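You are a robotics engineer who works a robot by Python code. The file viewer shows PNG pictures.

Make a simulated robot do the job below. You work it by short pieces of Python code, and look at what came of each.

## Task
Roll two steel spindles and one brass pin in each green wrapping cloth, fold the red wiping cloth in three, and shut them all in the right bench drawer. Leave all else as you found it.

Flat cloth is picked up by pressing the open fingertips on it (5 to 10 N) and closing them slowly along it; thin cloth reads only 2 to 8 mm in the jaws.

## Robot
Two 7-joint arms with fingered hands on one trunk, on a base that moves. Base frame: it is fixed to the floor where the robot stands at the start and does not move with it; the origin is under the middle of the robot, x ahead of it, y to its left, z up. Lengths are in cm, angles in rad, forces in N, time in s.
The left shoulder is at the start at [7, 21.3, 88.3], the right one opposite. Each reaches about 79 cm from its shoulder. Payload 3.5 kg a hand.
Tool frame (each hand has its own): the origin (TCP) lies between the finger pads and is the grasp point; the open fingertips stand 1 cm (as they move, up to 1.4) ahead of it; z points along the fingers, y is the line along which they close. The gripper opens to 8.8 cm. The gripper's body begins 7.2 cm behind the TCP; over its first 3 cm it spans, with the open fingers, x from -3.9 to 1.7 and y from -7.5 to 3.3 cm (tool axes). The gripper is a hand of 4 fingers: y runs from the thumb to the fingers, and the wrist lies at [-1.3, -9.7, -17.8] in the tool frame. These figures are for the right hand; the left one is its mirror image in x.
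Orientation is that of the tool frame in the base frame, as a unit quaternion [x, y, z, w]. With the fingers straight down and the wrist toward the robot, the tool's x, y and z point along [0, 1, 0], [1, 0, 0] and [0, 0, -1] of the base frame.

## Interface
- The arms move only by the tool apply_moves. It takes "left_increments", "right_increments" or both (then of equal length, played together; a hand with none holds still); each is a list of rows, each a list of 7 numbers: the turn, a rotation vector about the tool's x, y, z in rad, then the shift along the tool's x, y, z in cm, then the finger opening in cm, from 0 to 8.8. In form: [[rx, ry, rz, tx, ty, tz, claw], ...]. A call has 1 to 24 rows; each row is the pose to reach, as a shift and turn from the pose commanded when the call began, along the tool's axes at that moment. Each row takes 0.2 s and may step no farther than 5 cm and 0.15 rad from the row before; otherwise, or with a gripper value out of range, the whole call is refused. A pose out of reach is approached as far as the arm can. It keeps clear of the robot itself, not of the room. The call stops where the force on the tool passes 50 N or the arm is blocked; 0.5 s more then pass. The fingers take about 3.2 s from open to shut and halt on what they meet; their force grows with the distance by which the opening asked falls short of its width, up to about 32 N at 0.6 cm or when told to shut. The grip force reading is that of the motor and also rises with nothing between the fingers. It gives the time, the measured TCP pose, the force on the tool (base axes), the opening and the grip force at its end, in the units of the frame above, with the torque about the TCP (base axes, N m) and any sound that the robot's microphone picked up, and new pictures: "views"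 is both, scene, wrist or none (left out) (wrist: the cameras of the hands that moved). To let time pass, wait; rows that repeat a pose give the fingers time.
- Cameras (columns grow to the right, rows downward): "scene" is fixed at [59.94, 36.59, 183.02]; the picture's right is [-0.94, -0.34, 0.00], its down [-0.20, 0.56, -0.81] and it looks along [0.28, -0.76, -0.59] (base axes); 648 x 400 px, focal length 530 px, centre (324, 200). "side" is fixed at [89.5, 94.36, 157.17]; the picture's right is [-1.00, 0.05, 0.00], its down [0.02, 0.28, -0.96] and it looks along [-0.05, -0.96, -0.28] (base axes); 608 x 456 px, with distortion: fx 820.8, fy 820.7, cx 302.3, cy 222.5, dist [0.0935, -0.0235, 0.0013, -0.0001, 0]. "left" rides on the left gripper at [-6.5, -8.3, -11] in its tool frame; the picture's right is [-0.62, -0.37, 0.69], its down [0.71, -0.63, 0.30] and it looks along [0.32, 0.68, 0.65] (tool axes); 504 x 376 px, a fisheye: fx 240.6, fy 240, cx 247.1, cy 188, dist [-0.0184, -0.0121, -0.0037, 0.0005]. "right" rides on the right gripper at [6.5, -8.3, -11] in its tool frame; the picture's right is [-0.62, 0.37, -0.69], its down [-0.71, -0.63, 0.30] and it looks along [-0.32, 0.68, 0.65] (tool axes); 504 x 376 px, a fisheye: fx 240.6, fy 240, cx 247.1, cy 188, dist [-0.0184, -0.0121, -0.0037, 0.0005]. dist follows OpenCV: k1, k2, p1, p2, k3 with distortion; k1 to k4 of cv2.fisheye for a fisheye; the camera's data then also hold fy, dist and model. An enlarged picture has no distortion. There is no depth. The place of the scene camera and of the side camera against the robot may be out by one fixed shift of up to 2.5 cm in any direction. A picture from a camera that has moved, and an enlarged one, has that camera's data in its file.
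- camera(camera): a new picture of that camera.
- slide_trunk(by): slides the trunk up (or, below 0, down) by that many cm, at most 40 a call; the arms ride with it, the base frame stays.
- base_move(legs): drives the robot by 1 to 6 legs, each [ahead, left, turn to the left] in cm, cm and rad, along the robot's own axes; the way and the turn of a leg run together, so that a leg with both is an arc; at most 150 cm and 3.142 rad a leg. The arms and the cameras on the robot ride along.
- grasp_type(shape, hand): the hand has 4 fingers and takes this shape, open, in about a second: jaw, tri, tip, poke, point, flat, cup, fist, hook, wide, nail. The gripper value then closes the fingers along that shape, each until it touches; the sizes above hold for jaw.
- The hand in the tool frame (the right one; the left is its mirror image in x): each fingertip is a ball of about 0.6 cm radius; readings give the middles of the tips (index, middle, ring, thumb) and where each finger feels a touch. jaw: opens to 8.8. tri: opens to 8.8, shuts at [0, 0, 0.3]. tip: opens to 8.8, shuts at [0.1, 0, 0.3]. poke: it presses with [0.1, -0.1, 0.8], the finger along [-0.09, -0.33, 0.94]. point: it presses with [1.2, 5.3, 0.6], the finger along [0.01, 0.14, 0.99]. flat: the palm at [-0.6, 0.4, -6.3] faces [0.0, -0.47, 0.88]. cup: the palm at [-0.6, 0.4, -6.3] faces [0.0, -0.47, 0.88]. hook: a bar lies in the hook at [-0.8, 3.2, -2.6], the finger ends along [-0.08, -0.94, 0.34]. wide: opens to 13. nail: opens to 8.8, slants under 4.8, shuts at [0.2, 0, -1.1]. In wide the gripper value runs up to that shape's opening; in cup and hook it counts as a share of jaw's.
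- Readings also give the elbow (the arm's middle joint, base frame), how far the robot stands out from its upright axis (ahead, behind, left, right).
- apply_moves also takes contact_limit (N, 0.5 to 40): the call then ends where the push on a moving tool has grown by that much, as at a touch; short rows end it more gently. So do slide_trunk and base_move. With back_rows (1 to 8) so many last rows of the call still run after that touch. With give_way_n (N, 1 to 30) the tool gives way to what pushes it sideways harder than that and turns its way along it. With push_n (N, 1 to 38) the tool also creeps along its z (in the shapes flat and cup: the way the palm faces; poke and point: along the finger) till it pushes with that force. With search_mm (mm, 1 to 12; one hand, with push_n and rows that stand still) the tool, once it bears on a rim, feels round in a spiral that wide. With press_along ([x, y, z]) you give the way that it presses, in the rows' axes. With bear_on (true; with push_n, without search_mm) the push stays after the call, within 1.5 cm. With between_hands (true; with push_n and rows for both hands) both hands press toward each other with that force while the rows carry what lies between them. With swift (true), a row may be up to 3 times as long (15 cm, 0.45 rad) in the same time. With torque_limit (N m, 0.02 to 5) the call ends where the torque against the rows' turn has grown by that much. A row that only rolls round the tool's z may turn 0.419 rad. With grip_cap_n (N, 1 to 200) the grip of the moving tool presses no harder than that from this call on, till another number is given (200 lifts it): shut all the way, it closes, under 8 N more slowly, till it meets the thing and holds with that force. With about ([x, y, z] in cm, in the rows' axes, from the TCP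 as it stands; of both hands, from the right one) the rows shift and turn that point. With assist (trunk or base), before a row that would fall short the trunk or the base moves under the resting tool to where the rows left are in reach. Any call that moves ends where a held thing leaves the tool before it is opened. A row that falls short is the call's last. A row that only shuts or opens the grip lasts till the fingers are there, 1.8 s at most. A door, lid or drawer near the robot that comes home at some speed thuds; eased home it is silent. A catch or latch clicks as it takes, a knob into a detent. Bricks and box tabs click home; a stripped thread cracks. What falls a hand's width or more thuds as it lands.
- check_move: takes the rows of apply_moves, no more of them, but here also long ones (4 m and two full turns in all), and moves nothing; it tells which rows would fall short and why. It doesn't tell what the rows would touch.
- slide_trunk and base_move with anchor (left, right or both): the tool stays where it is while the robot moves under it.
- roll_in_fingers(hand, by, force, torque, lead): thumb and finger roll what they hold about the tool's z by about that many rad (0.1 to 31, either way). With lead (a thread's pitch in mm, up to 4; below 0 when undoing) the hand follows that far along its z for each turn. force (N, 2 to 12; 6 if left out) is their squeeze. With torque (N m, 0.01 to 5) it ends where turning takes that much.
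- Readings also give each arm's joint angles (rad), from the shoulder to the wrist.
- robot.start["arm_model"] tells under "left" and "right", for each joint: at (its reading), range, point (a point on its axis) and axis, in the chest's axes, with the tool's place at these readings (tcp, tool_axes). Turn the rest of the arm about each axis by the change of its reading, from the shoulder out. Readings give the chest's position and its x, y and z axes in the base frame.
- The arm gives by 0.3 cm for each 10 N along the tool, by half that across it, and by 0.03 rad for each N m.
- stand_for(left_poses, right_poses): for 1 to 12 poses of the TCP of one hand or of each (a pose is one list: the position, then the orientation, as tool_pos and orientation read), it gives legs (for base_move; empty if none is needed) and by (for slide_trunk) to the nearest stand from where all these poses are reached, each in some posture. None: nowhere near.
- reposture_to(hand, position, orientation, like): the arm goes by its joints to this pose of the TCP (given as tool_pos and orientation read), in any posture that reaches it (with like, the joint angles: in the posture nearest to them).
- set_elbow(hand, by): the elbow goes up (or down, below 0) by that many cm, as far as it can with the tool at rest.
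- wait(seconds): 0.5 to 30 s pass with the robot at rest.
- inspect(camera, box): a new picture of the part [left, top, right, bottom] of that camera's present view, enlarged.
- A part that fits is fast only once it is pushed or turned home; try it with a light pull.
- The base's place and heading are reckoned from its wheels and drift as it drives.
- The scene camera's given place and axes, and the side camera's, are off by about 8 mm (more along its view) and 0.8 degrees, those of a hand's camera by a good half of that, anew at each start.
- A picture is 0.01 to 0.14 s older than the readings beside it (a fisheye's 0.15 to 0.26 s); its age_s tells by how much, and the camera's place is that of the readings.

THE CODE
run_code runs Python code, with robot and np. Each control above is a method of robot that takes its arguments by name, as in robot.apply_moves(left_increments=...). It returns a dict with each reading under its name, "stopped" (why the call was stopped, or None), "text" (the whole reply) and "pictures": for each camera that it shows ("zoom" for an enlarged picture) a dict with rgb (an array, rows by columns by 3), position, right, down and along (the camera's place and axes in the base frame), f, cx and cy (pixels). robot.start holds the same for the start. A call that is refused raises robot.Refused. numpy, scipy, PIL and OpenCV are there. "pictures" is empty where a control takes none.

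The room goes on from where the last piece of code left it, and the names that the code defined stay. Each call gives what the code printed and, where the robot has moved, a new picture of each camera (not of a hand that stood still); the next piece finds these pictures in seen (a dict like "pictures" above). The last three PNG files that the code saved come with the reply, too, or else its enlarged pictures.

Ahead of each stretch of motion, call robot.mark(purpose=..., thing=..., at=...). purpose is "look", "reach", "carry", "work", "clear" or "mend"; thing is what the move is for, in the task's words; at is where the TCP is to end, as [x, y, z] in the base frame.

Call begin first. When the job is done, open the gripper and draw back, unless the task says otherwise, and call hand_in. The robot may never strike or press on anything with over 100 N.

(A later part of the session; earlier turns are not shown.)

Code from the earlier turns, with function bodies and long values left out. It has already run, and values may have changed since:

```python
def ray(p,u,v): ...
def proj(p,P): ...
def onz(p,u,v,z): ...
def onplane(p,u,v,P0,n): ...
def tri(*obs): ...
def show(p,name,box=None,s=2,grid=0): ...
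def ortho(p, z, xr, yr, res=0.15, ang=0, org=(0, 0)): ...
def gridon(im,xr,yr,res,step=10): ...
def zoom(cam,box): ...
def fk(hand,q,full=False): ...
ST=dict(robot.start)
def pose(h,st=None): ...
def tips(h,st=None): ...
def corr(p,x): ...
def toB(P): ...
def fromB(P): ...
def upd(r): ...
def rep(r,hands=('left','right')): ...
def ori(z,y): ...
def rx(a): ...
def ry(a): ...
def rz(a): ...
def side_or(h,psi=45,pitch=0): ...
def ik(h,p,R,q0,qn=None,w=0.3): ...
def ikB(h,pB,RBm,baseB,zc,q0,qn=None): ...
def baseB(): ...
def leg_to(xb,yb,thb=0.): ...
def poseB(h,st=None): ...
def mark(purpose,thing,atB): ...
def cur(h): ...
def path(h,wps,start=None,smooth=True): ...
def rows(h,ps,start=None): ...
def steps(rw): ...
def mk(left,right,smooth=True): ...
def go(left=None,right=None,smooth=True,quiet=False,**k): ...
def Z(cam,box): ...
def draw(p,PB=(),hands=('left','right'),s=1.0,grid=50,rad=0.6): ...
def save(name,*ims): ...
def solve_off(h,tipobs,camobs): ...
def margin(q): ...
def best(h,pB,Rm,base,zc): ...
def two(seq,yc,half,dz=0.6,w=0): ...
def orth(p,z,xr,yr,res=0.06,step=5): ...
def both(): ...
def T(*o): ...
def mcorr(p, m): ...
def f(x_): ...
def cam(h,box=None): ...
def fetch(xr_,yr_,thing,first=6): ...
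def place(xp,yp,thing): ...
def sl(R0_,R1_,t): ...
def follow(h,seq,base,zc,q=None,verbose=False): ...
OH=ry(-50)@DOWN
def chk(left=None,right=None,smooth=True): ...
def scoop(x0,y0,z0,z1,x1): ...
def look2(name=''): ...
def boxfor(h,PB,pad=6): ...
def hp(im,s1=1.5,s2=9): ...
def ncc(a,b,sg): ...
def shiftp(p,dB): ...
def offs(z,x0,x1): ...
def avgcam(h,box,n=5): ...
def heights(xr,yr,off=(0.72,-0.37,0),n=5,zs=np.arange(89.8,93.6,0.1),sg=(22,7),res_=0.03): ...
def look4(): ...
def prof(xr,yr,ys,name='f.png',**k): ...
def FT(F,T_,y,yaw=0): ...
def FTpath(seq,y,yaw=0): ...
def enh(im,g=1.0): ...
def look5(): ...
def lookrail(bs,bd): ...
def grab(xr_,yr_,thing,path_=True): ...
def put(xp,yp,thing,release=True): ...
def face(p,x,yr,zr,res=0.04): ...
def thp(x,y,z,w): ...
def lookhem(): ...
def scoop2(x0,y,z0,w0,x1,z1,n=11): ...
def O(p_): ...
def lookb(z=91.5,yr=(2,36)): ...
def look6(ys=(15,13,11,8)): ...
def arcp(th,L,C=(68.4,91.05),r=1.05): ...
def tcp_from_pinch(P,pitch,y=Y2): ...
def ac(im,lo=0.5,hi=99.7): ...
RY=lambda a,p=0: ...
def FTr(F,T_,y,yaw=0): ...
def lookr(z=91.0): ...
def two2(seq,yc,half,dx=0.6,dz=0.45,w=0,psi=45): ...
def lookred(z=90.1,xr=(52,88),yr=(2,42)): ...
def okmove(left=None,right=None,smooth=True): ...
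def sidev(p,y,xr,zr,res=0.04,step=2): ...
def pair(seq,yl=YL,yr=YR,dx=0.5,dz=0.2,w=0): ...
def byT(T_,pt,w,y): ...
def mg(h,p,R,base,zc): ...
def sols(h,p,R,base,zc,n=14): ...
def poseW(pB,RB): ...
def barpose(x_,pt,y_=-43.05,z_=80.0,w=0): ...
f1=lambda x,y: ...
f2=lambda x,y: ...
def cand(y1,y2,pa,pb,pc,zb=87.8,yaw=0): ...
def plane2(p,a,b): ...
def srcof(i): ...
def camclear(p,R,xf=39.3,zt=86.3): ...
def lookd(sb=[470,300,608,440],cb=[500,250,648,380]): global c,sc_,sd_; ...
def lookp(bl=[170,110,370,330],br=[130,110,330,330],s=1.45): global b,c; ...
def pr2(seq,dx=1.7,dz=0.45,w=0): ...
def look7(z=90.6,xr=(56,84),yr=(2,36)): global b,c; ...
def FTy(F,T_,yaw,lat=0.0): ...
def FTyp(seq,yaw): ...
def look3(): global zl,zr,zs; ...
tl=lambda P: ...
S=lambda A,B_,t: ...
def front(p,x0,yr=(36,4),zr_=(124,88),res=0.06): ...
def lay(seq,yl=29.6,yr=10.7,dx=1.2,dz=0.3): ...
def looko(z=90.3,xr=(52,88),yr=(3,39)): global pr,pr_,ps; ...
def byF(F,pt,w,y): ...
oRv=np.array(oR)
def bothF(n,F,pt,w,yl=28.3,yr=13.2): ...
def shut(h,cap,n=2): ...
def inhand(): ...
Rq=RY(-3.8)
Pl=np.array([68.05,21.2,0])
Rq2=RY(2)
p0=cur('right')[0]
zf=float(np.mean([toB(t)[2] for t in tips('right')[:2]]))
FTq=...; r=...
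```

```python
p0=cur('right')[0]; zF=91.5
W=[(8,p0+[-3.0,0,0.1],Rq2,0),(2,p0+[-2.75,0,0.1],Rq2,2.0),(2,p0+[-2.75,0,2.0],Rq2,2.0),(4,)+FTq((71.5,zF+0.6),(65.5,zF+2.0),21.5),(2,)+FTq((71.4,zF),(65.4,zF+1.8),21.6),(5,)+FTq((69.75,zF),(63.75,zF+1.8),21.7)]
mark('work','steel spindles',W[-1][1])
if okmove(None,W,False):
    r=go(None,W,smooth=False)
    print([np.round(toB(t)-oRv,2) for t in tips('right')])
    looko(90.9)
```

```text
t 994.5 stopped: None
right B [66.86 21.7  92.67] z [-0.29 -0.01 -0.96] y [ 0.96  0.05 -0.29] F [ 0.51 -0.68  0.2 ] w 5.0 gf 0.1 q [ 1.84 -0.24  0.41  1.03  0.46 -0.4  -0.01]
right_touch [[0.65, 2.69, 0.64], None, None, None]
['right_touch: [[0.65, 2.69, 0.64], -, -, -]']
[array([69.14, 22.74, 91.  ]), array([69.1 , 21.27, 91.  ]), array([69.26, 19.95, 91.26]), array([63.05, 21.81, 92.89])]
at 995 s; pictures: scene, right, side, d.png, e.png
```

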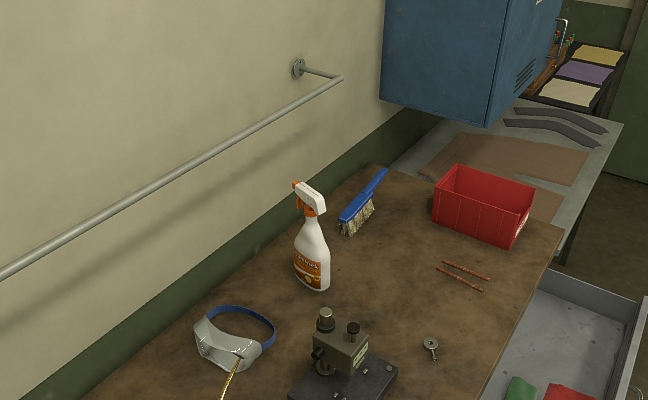

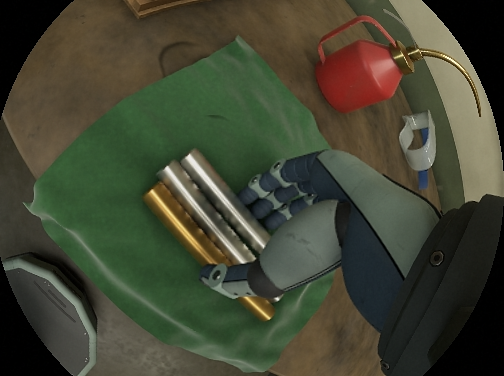

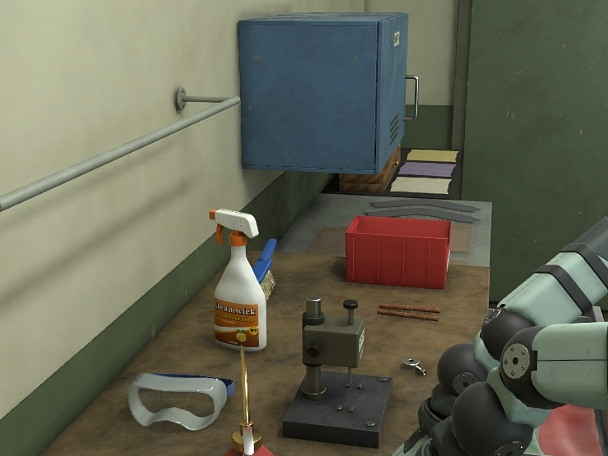

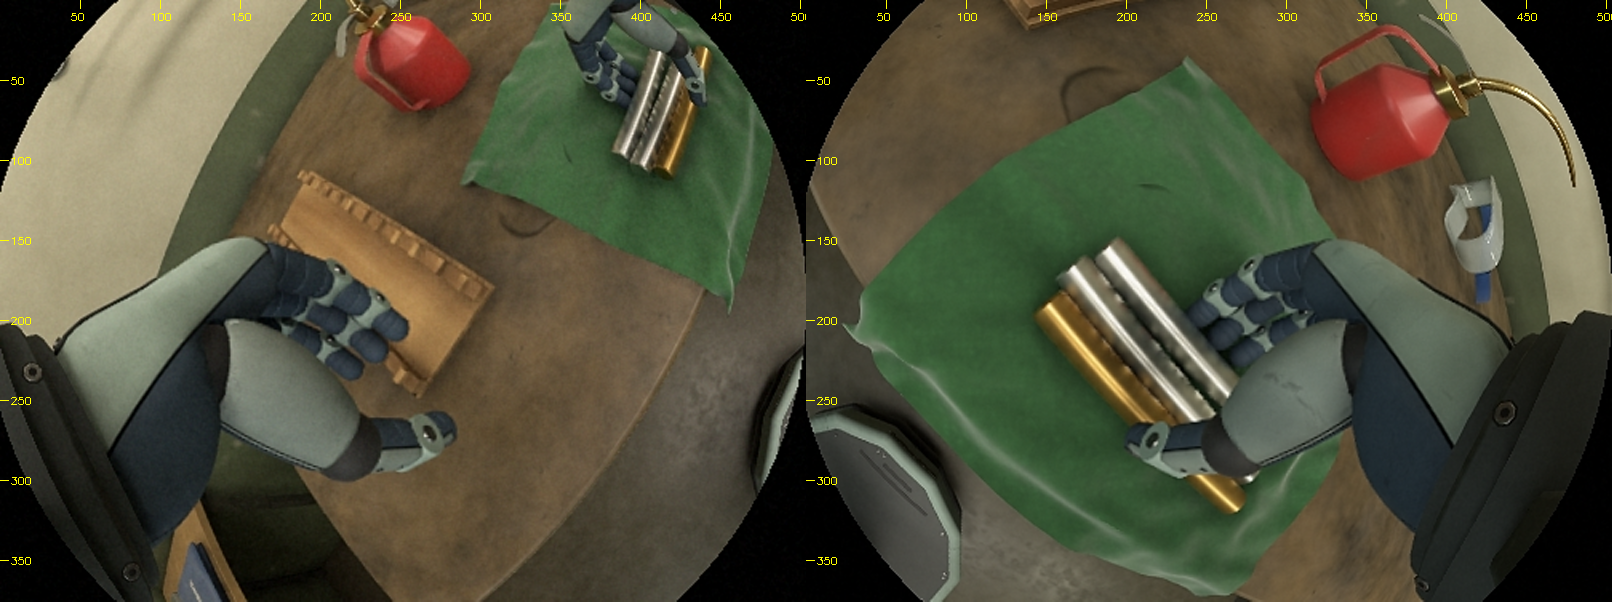

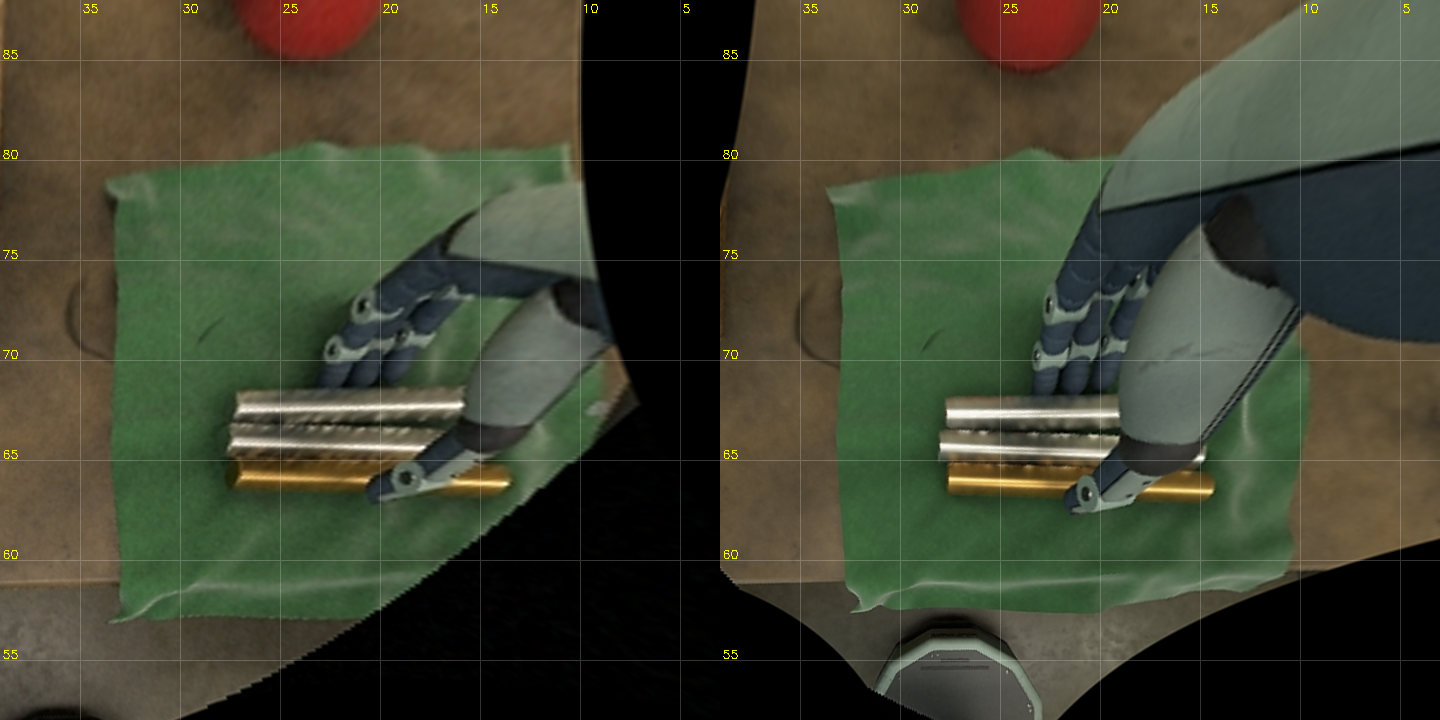

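```python
YL,YR=30.7,11.5
pl0,Rl0,_=cur('left'); pr0,Rr0,_=cur('right')
found=None
for yl,yr,xm in((40,4,58),(44,0,58),(38,6,59),(48,-4,57)):
    Lw=[(3,(64,43,101),sl(Rl0,OH,0.08),5.8),(7,(xm,yl,96.5),sl(Rl0,OH,0.45),5.8),(8,(55.0,YL,89.6),OH,5.8)]
    Rw=[(3,pr0+[0.5,-0.5,3],O(13),5.0),(7,(xm+0.7,yr,97),sl(Rr0,OH,0.45),6.2),(8,(56.0,YR,89.5),OH,6.2)]
    kw=mk(Lw,Rw); print(steps(kw['left_increments']),steps(kw['right_increments']))
    if max(steps(kw['left_increments'])[1],steps(kw['right_increments'])[1])<0.149 and okmove(Lw,Rw): found=(Lw,Rw); break
if found:
    mark('reach','green wrapping cloth',thp(58.4,YL,86.7,5.8))
    r=go(*found)
    b=cam('left'); c=cam('right'); save('d.png',draw(b,s=1.5,hands=()),draw(c,s=1.5,hands=()))
    save('e.png',face(b,58.2,(20,38),(82,94),0.03),face(c,59.2,(3,21),(82,94),0.03))
    print(toB(ST['left_elbow']),toB(ST['right_elbow']))
```

```text
(np.float64(1.81), np.float64(0.069)) (np.float64(3.98), np.float64(0.08))
t 999.7 stopped: None
left B [54.94 30.58 89.58] z [ 0.76  0.   -0.65] y [ 0.65 -0.    0.76] F [ 1.36 -0.75  0.3 ] w 5.54 gf 0.1 q [ 1.48 -0.35 -0.12  1.79 -1.02  1.97 -0.87]
right B [55.94 11.52 89.47] z [ 0.76  0.   -0.65] y [0.65 0.   0.76] F [-0.15 -0.56 -0.8 ] w 6.15 gf 0.1 q [ 1.5   0.07  0.38  1.87  0.16  1.88 -0.22]
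[ 40.78  33.85 119.8 ] [ 43.32   0.41 120.39]
at 1000 s; pictures: scene, right, left, side, d.png, e.png
```

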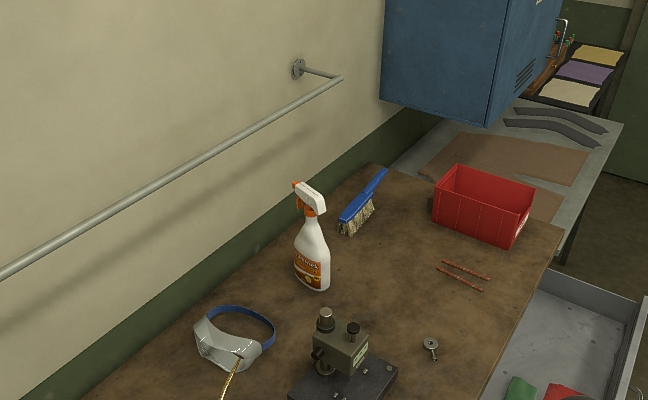

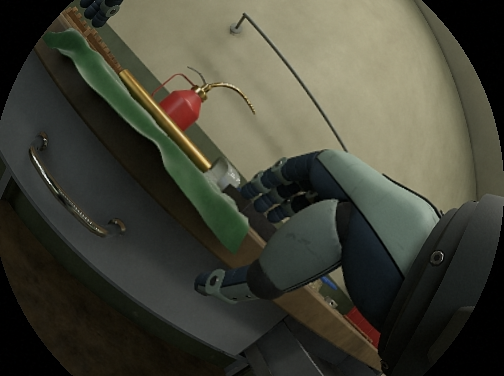

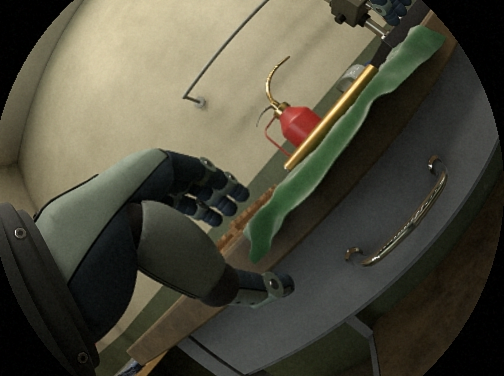

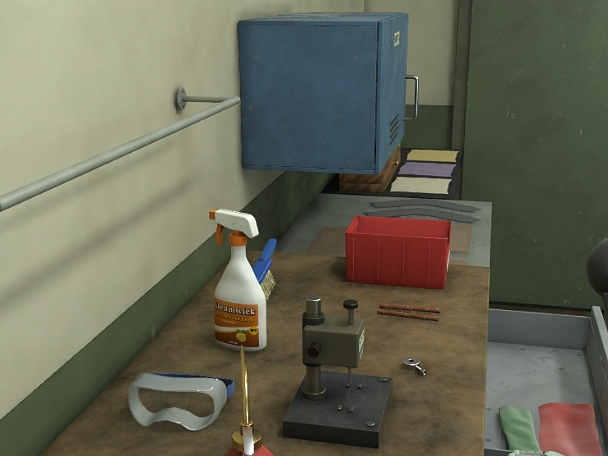

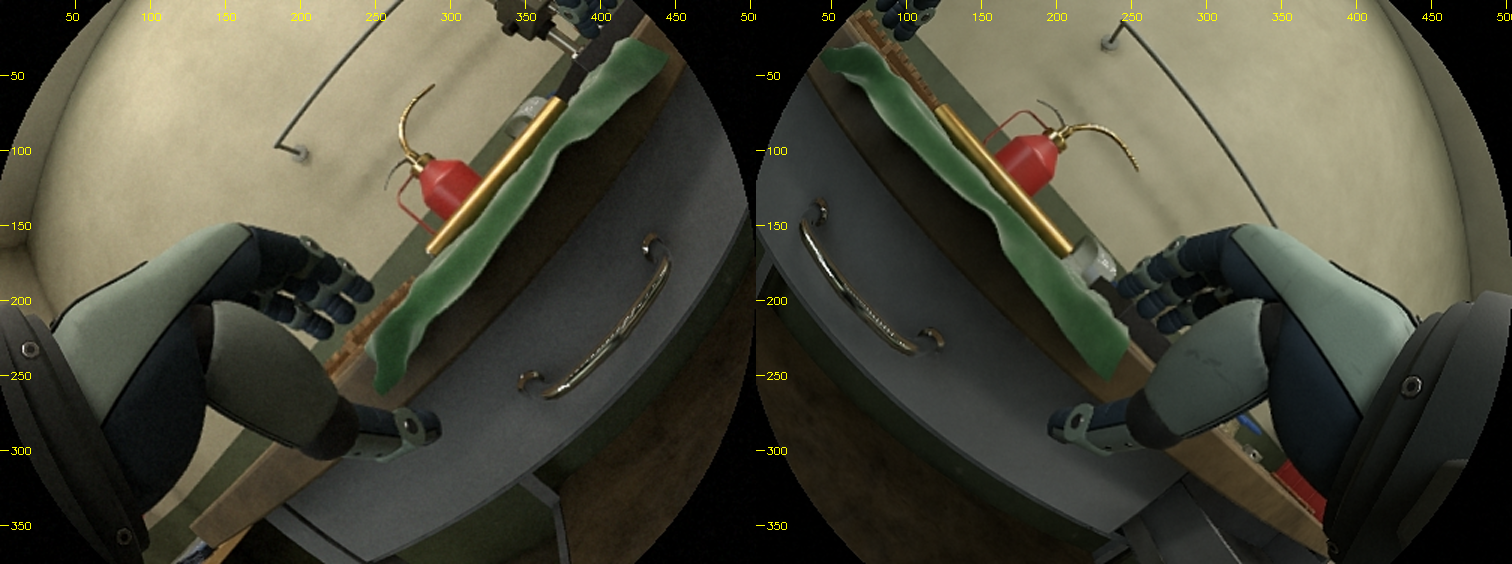

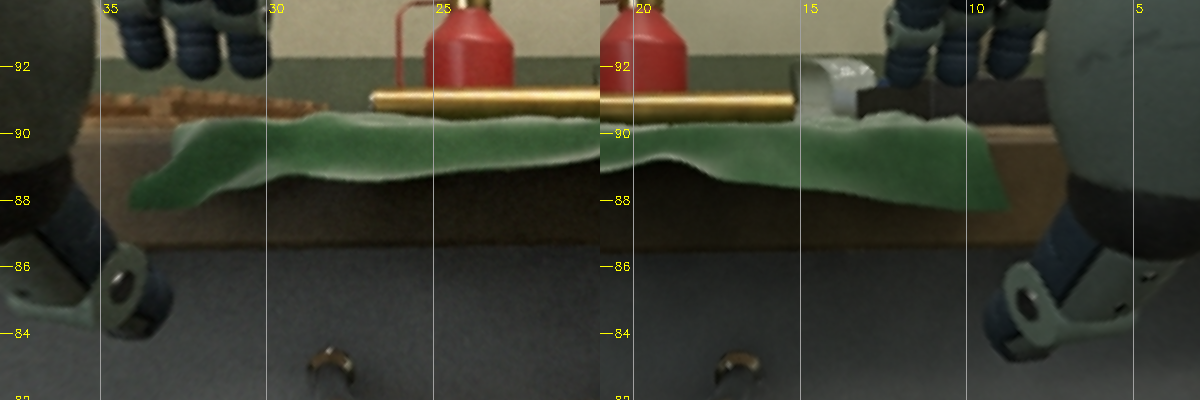

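```python
zl=cam('left',[385,10,465,90]); zr=cam('right',[180,185,270,275]); zl2=cam('left',[225,195,305,275]); zr2=cam('right',[30,10,110,90])
save('d.png',ac(draw(zl,s=1.4,hands=())),ac(draw(zr,s=1.4,hands=())))
save('e.png',ac(draw(zl2,s=1.4,hands=())),ac(draw(zr2,s=1.4,hands=())))
c_=shiftp(c,-oRv)
print('R corner',T((b,445,39),(c_,236,253)),'L corner',T((b,255,261),(c_,44,37)),'notch',T((b,373,100),(c_,158,144)),'pin R end',T((b,375,68),(c_,210,167)))
```

```text
R corner (array([58.57,  9.04, 87.64]), [0.24, 0.24]) L corner (array([57.76, 33.66, 87.55]), [0.38, 0.38]) notch (array([57.6 , 19.24, 89.26]), [0.33, 0.33]) pin R end (array([63.34, 14.76, 90.87]), [0.13, 0.13])
at 1000 s; pictures: d.png, e.png
```

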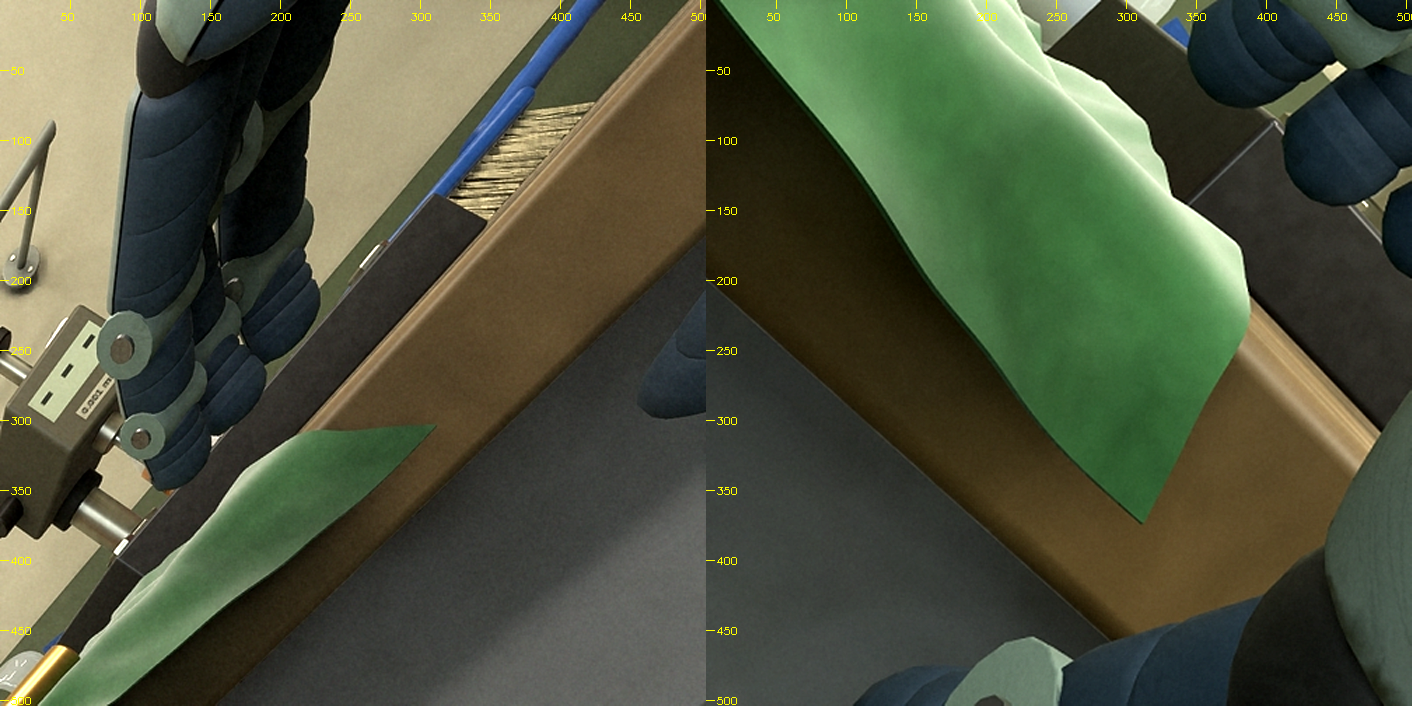

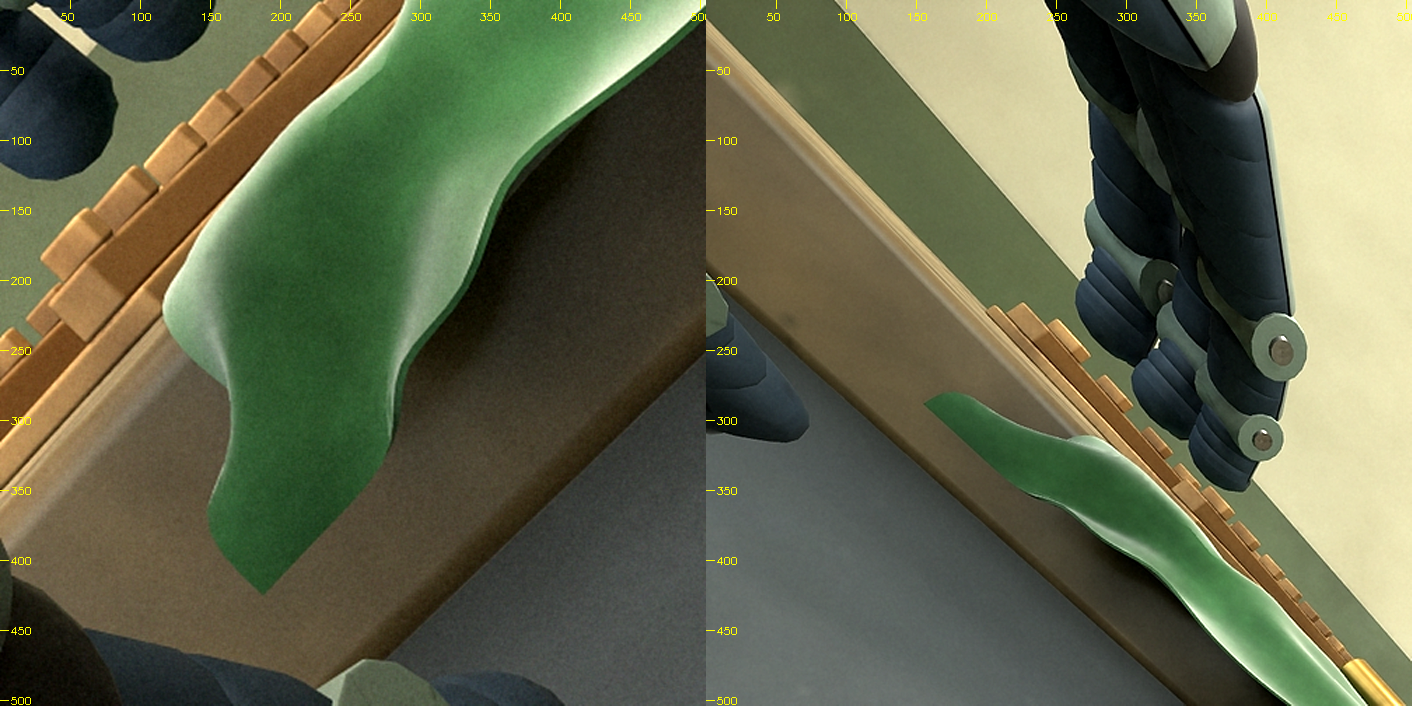

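```python
YL,YR=30.4,12.2
mark('reach','green wrapping cloth',thp(58.35,YL,86.7,5.8))
Lw=[(2,(57.0,YL,89.35),OH,5.8),(4,thp(58.3,YL,86.7,5.8),OH,5.8)]
Rw=[(2,(58.0,YR,88.9),OH,6.2),(4,thp(59.5,YR,86.4,6.2),OH,6.2)]
if okmove(Lw,Rw):
    r=go(Lw,Rw,contact_limit=4)
    print([np.round(toB(t),2) for t in tips('left')],[np.round(toB(t),2) for t in tips('right')])
    b=cam('left',[150,150,350,350]); c=cam('right',[150,150,350,350]); save('d.png',ac(draw(b,s=1.4,hands=())),ac(draw(c,s=1.4,hands=())))
```

```text
t 1002.6 stopped: None
left B [60.53 30.36 89.57] z [ 0.77 -0.01 -0.64] y [ 0.64 -0.    0.77] F [ 0.9  -0.57  0.5 ] w 5.54 gf 0.0 q [ 1.49 -0.15  0.05  1.62 -0.92  1.73 -0.96]
right B [61.78 12.2  89.34] z [ 0.76  0.   -0.65] y [ 0.65 -0.    0.76] F [-0.45 -0.96 -0.7 ] w 6.15 gf 0.1 q [ 1.53  0.04  0.38  1.7   0.16  1.68 -0.22]
left_touch [None, None, None, [0.08, -3.18, 0.69]]
['left_touch: [-, -, -, [0.08, -3.18, 0.69]]']
[array([63.06, 29.89, 92.1 ]), array([63.02, 31.33, 92.04]), array([62.68, 32.64, 92.17]), array([58.34, 30.44, 86.75])] [array([64.44, 12.7 , 92.03]), array([64.38, 11.22, 91.98]), array([64.21,  9.9 , 92.23]), array([59.53, 12.18, 86.33])]
at 1003 s; pictures: scene, right, left, side, d.png
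```

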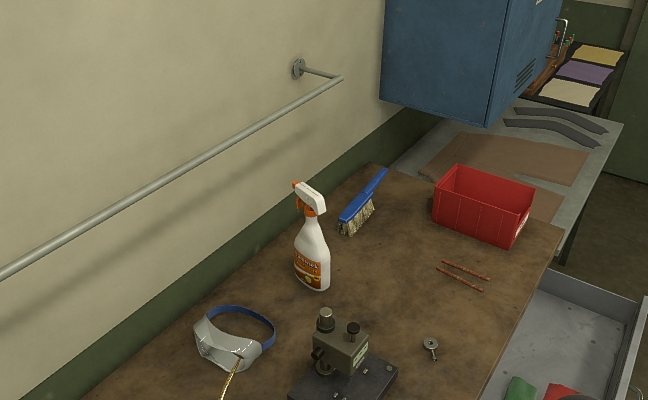

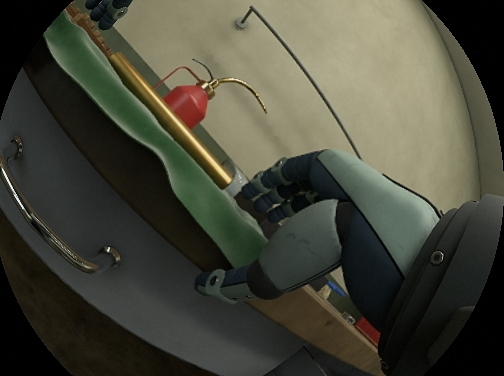

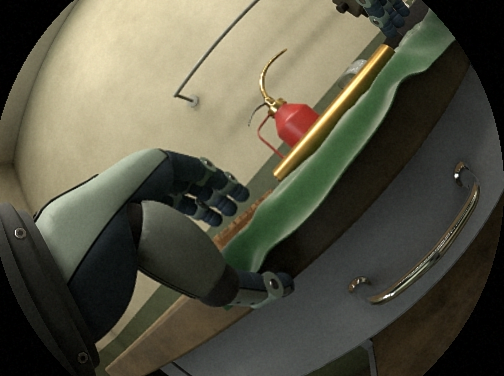

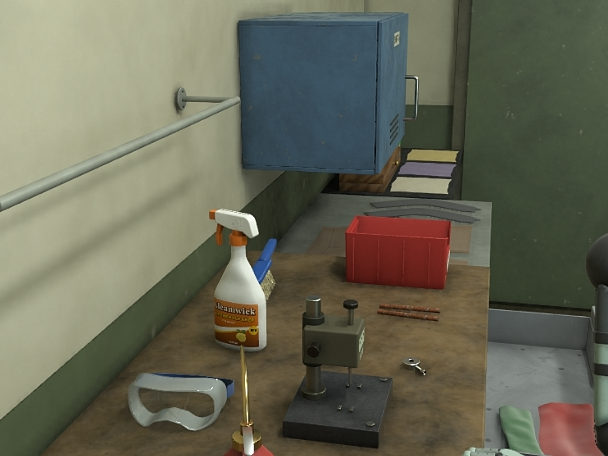

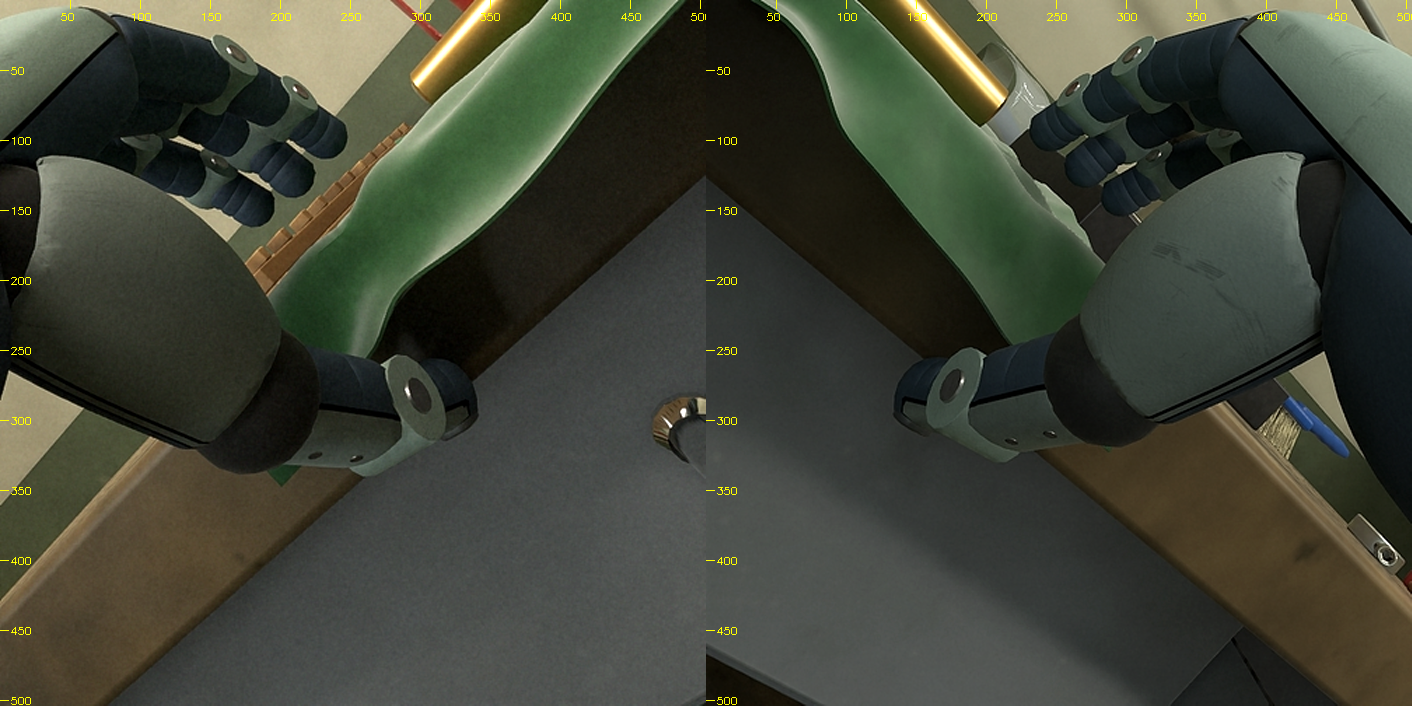

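```python
Lw=scoop2(58.25,YL,86.75,5.6,58.25,89.95); Rw=scoop2(59.45,YR,86.35,6.2,59.2,90.3)
mark('work','green wrapping cloth',Lw[-2][1])
if okmove(Lw,Rw,False):
    r=go(Lw,Rw,smooth=False,grip_cap_n=15)
    if min(ST['left_grip_force'],ST['right_grip_force'])<10: r=upd(robot.wait(seconds=0.6)); rep(r)
    print([np.round(toB(t),2) for t in tips('left')],[np.round(toB(t),2) for t in tips('right')])
    b=cam('left',[170,130,370,330]); c=cam('right',[130,130,330,330]); save('d.png',ac(draw(b,s=1.4,hands=())),ac(draw(c,s=1.4,hands=())))
    print(toB(ST['left_elbow']),toB(ST['right_elbow']))
```

```text
t 1005.8 stopped: None
left B [58.42 30.42 90.69] z [ 0.77  0.01 -0.64] y [ 0.64 -0.    0.77] F [ 0.46 -0.49  5.3 ] w 0.0 gf 15.2 q [ 1.53 -0.22  0.01  1.73 -0.92  1.83 -0.92]
right B [59.4  12.2  90.98] z [ 0.77  0.   -0.64] y [ 0.64 -0.    0.77] F [-0.54  0.05 -0.1 ] w 0.0 gf 6.6 q [ 1.56  0.07  0.41  1.82  0.17  1.77 -0.24]
t 1006.5 stopped: None
left B [58.45 30.48 90.78] z [ 0.77  0.01 -0.64] y [ 0.64 -0.    0.77] F [ 0.76 -0.09  5.8 ] w 0.0 gf 14.9 q [ 1.53 -0.22  0.01  1.73 -0.92  1.83 -0.92]
right B [59.38 12.25 90.99] z [ 0.77  0.   -0.64] y [0.64 0.   0.77] F [-0.61  0.66 -0.2 ] w 0.0 gf 15.1 q [ 1.56  0.07  0.41  1.82  0.17  1.77 -0.24]
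[array([58.97, 29.97, 90.79]), array([58.88, 31.14, 90.57]), array([58.28, 32.76, 90.67]), array([58.3 , 30.5 , 90.15])] [array([59.89, 12.86, 90.98]), array([59.81, 11.1 , 90.89]), array([59.27,  9.93, 90.77]), array([59.43, 12.28, 90.7 ])]
[ 41.95  37.31 121.2 ] [ 43.52   0.36 122.09]
at 1007 s; pictures: scene, right, left, side, d.png
```

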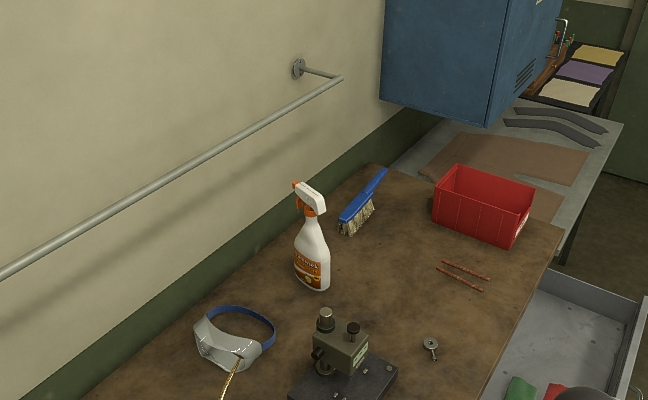

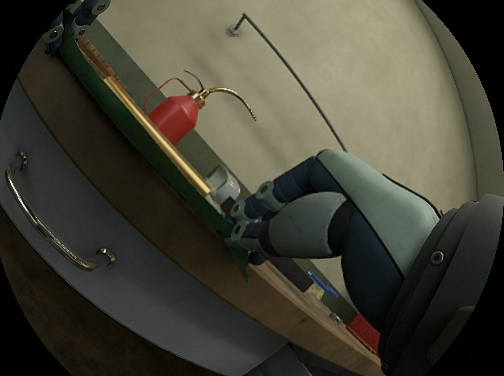

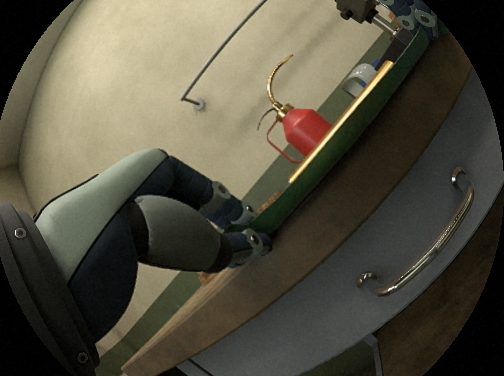

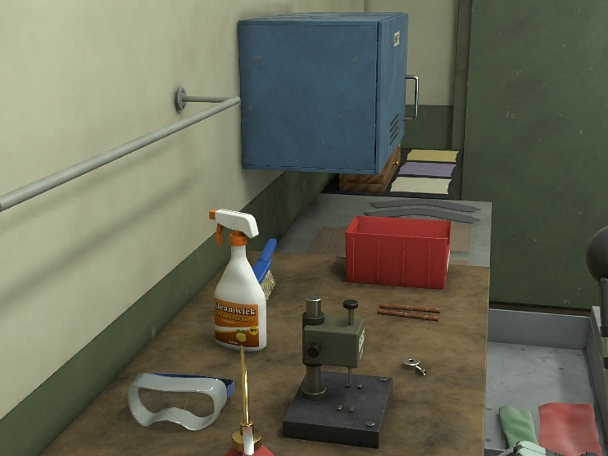

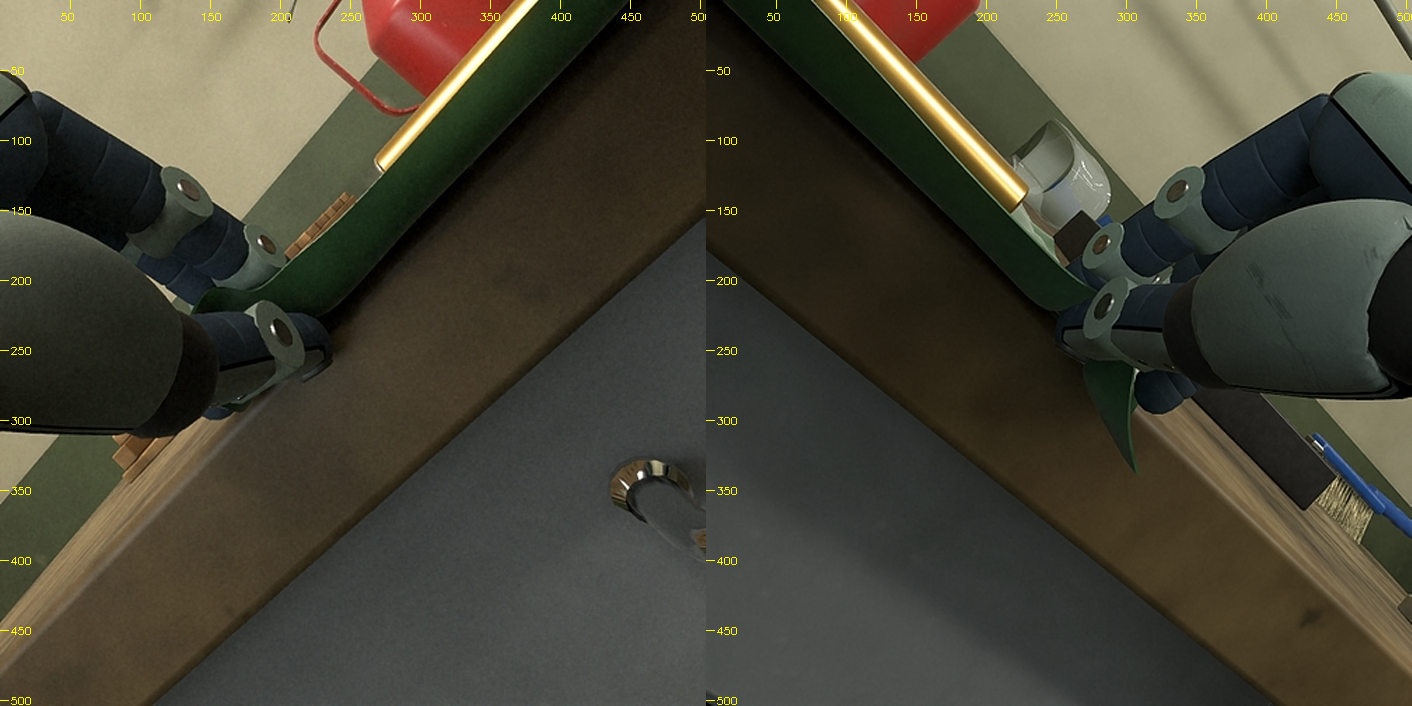

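```python
def pinchL(P,pt,y): R=O(pt); return np.array([P[0],y,P[1]])-0.3*R[:,2],R
def two3(seq,off=(0.75,0.45),w=0,yl=None,yr=None):
    yl=yl or YL; yr=yr or YR
    L=[(n,)+pinchL(P,pt,yl)+(w,) for n,P,pt in seq]; R_=[(n,)+pinchL((P[0]+off[0],P[1]+off[1]),pt,yr)+(w,) for n,P,pt in seq]
    return L,R_
seq=[(2,(58.95,91.7),-40),(3,(60.3,93.4),-22),(3,(63.0,94.5),-6),(3,(65.4,93.8),6),(3,(67.0,92.7),12),(3,(68.3,92.2),14)]
Lw,Rw=two3(seq); chk(Lw,Rw)
```

```text
{'left_increments': (17, (1.1, 0.105)), 'right_increments': (17, (1.1, 0.105))} ['every row is in reach']
at 1007 s; pictures: scene, side
```

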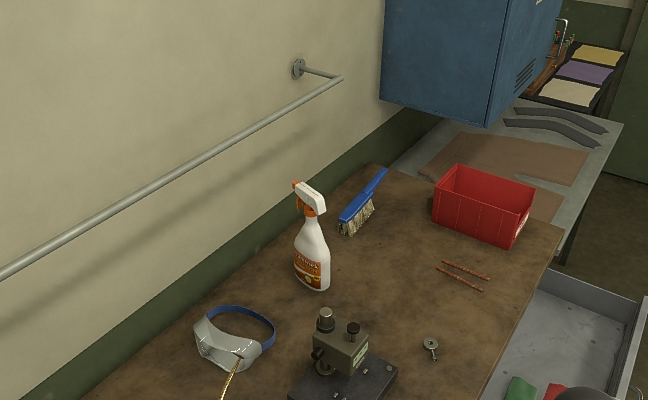

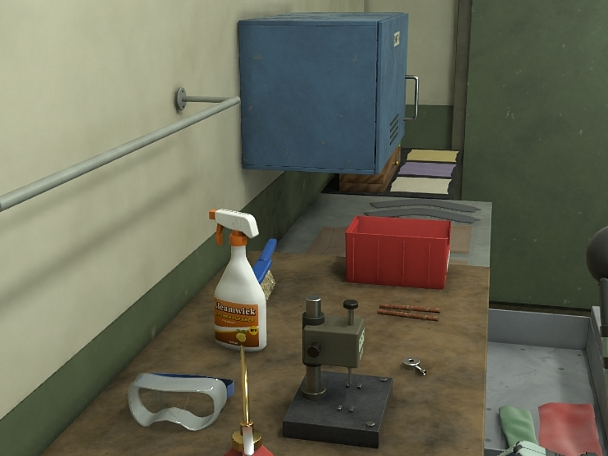

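```python
mark('work','green wrapping cloth',Lw[-1][1])
r=go(Lw,Rw); looko(91.6,(56,86),(4,38))
```

```text
t 1011.2 stopped: None
left B [68.46 30.38 92.21] z [-0.24 -0.   -0.97] y [ 0.97 -0.   -0.24] F [ 0.38 -1.66  0.1 ] w 0.0 gf 14.6 q [ 1.17  0.12  2.29  0.79  1.21  0.9  -1.4 ]
right B [69.09 12.11 92.89] z [-0.24 -0.   -0.97] y [ 0.97 -0.   -0.24] F [-0.6  1.7 -0.6] w 0.0 gf 15.1 q [ 1.44  0.24  1.63  0.9   1.17  0.37 -0.97]
at 1011 s; pictures: scene, right, left, side, d.png, e.png
```

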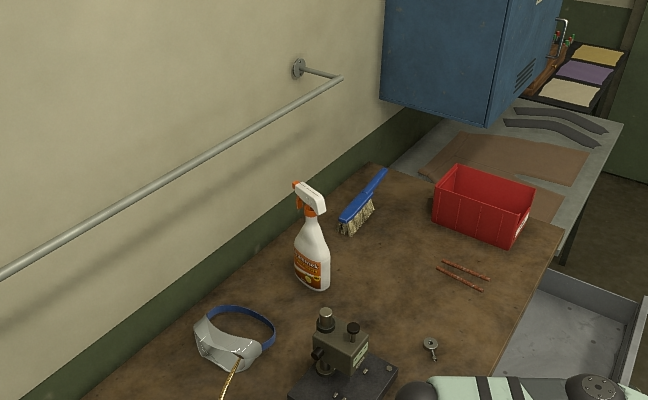

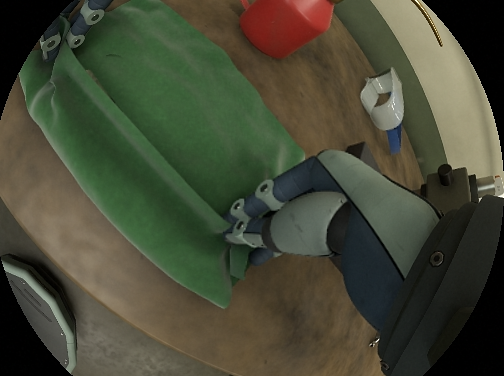

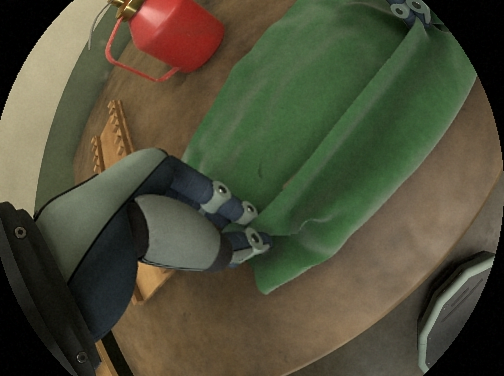

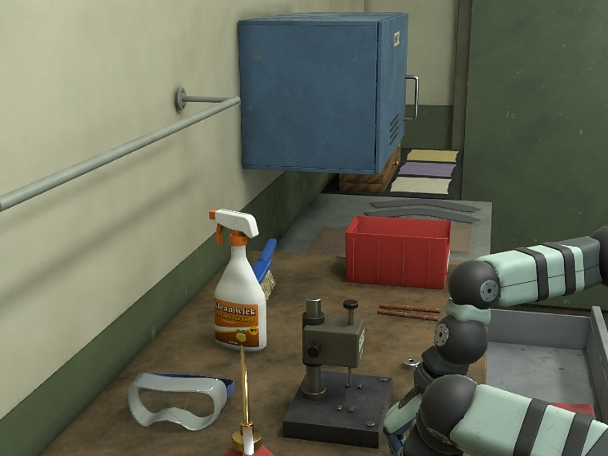

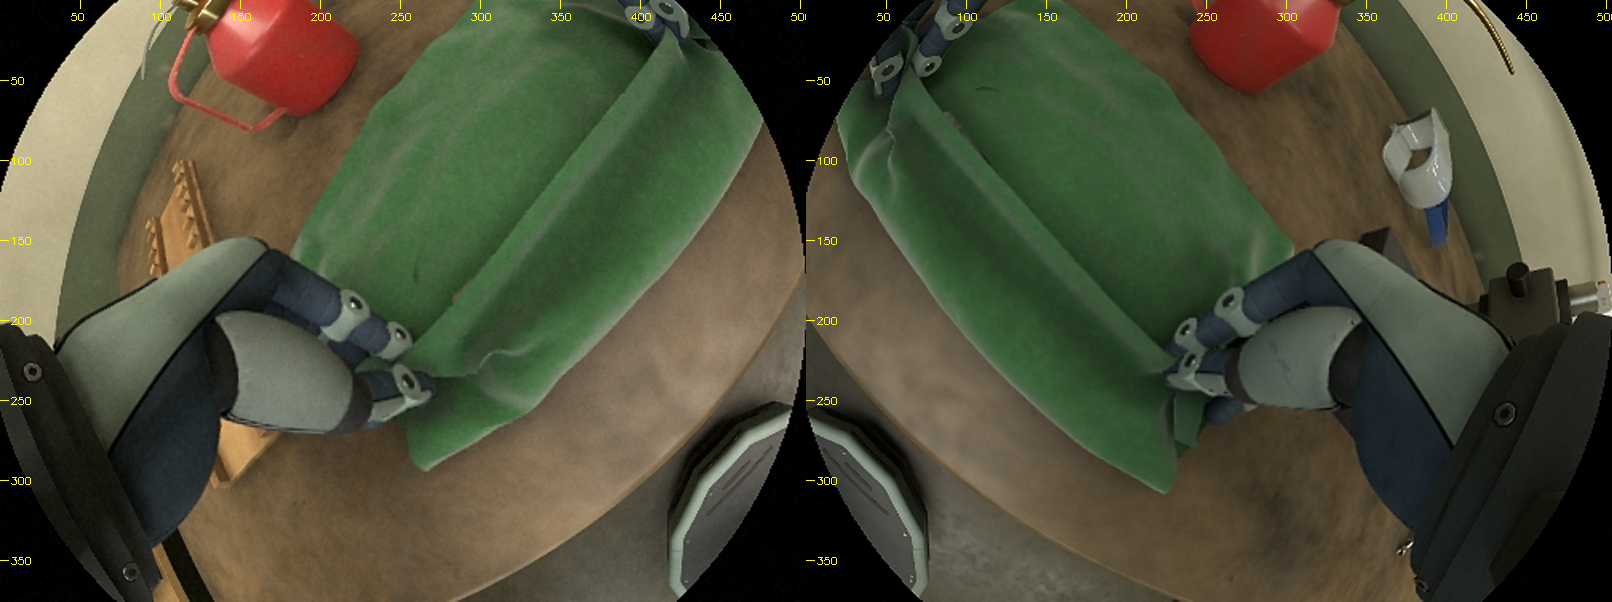

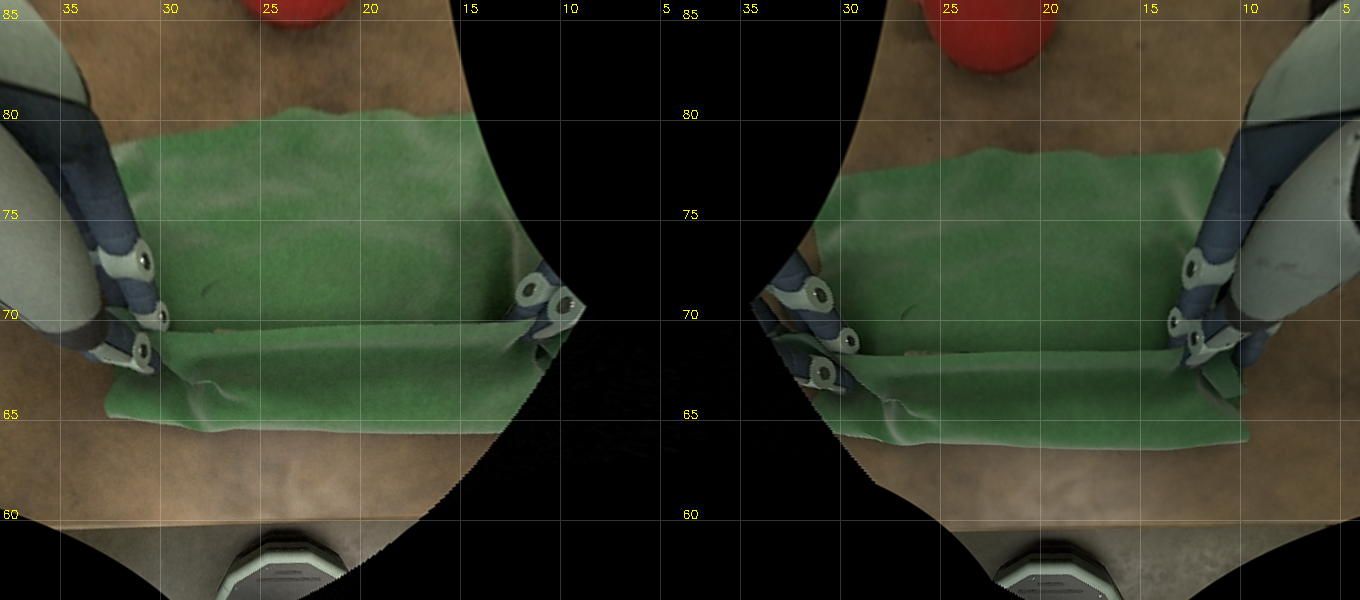

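```python
Lw,Rw=two3([(4,(69.8,92.0),14),(3,(70.8,91.6),13)],yl=30.3,yr=12.3)
mark('work','green wrapping cloth',Lw[-1][1])
if okmove(Lw,Rw):
    r=go(Lw,Rw); looko(91.6,(56,86),(4,38))
```

```text
t 1013.8 stopped: None
left B [70.82 30.31 91.89] z [-0.23 -0.   -0.97] y [ 0.97 -0.   -0.23] F [ 0.36 -0.52  0.4 ] w 0.0 gf 14.8 q [ 1.27  0.05  2.14  0.57  1.08  0.72 -1.48]
right B [71.64 12.24 92.35] z [-0.23 -0.   -0.97] y [ 0.97 -0.   -0.23] F [-0.68 -0.51 -0.5 ] w 0.0 gf 15.6 q [ 1.44  0.13  1.58  0.65  1.09  0.28 -1.09]
at 1014 s; pictures: scene, right, left, side, d.png, e.png
```

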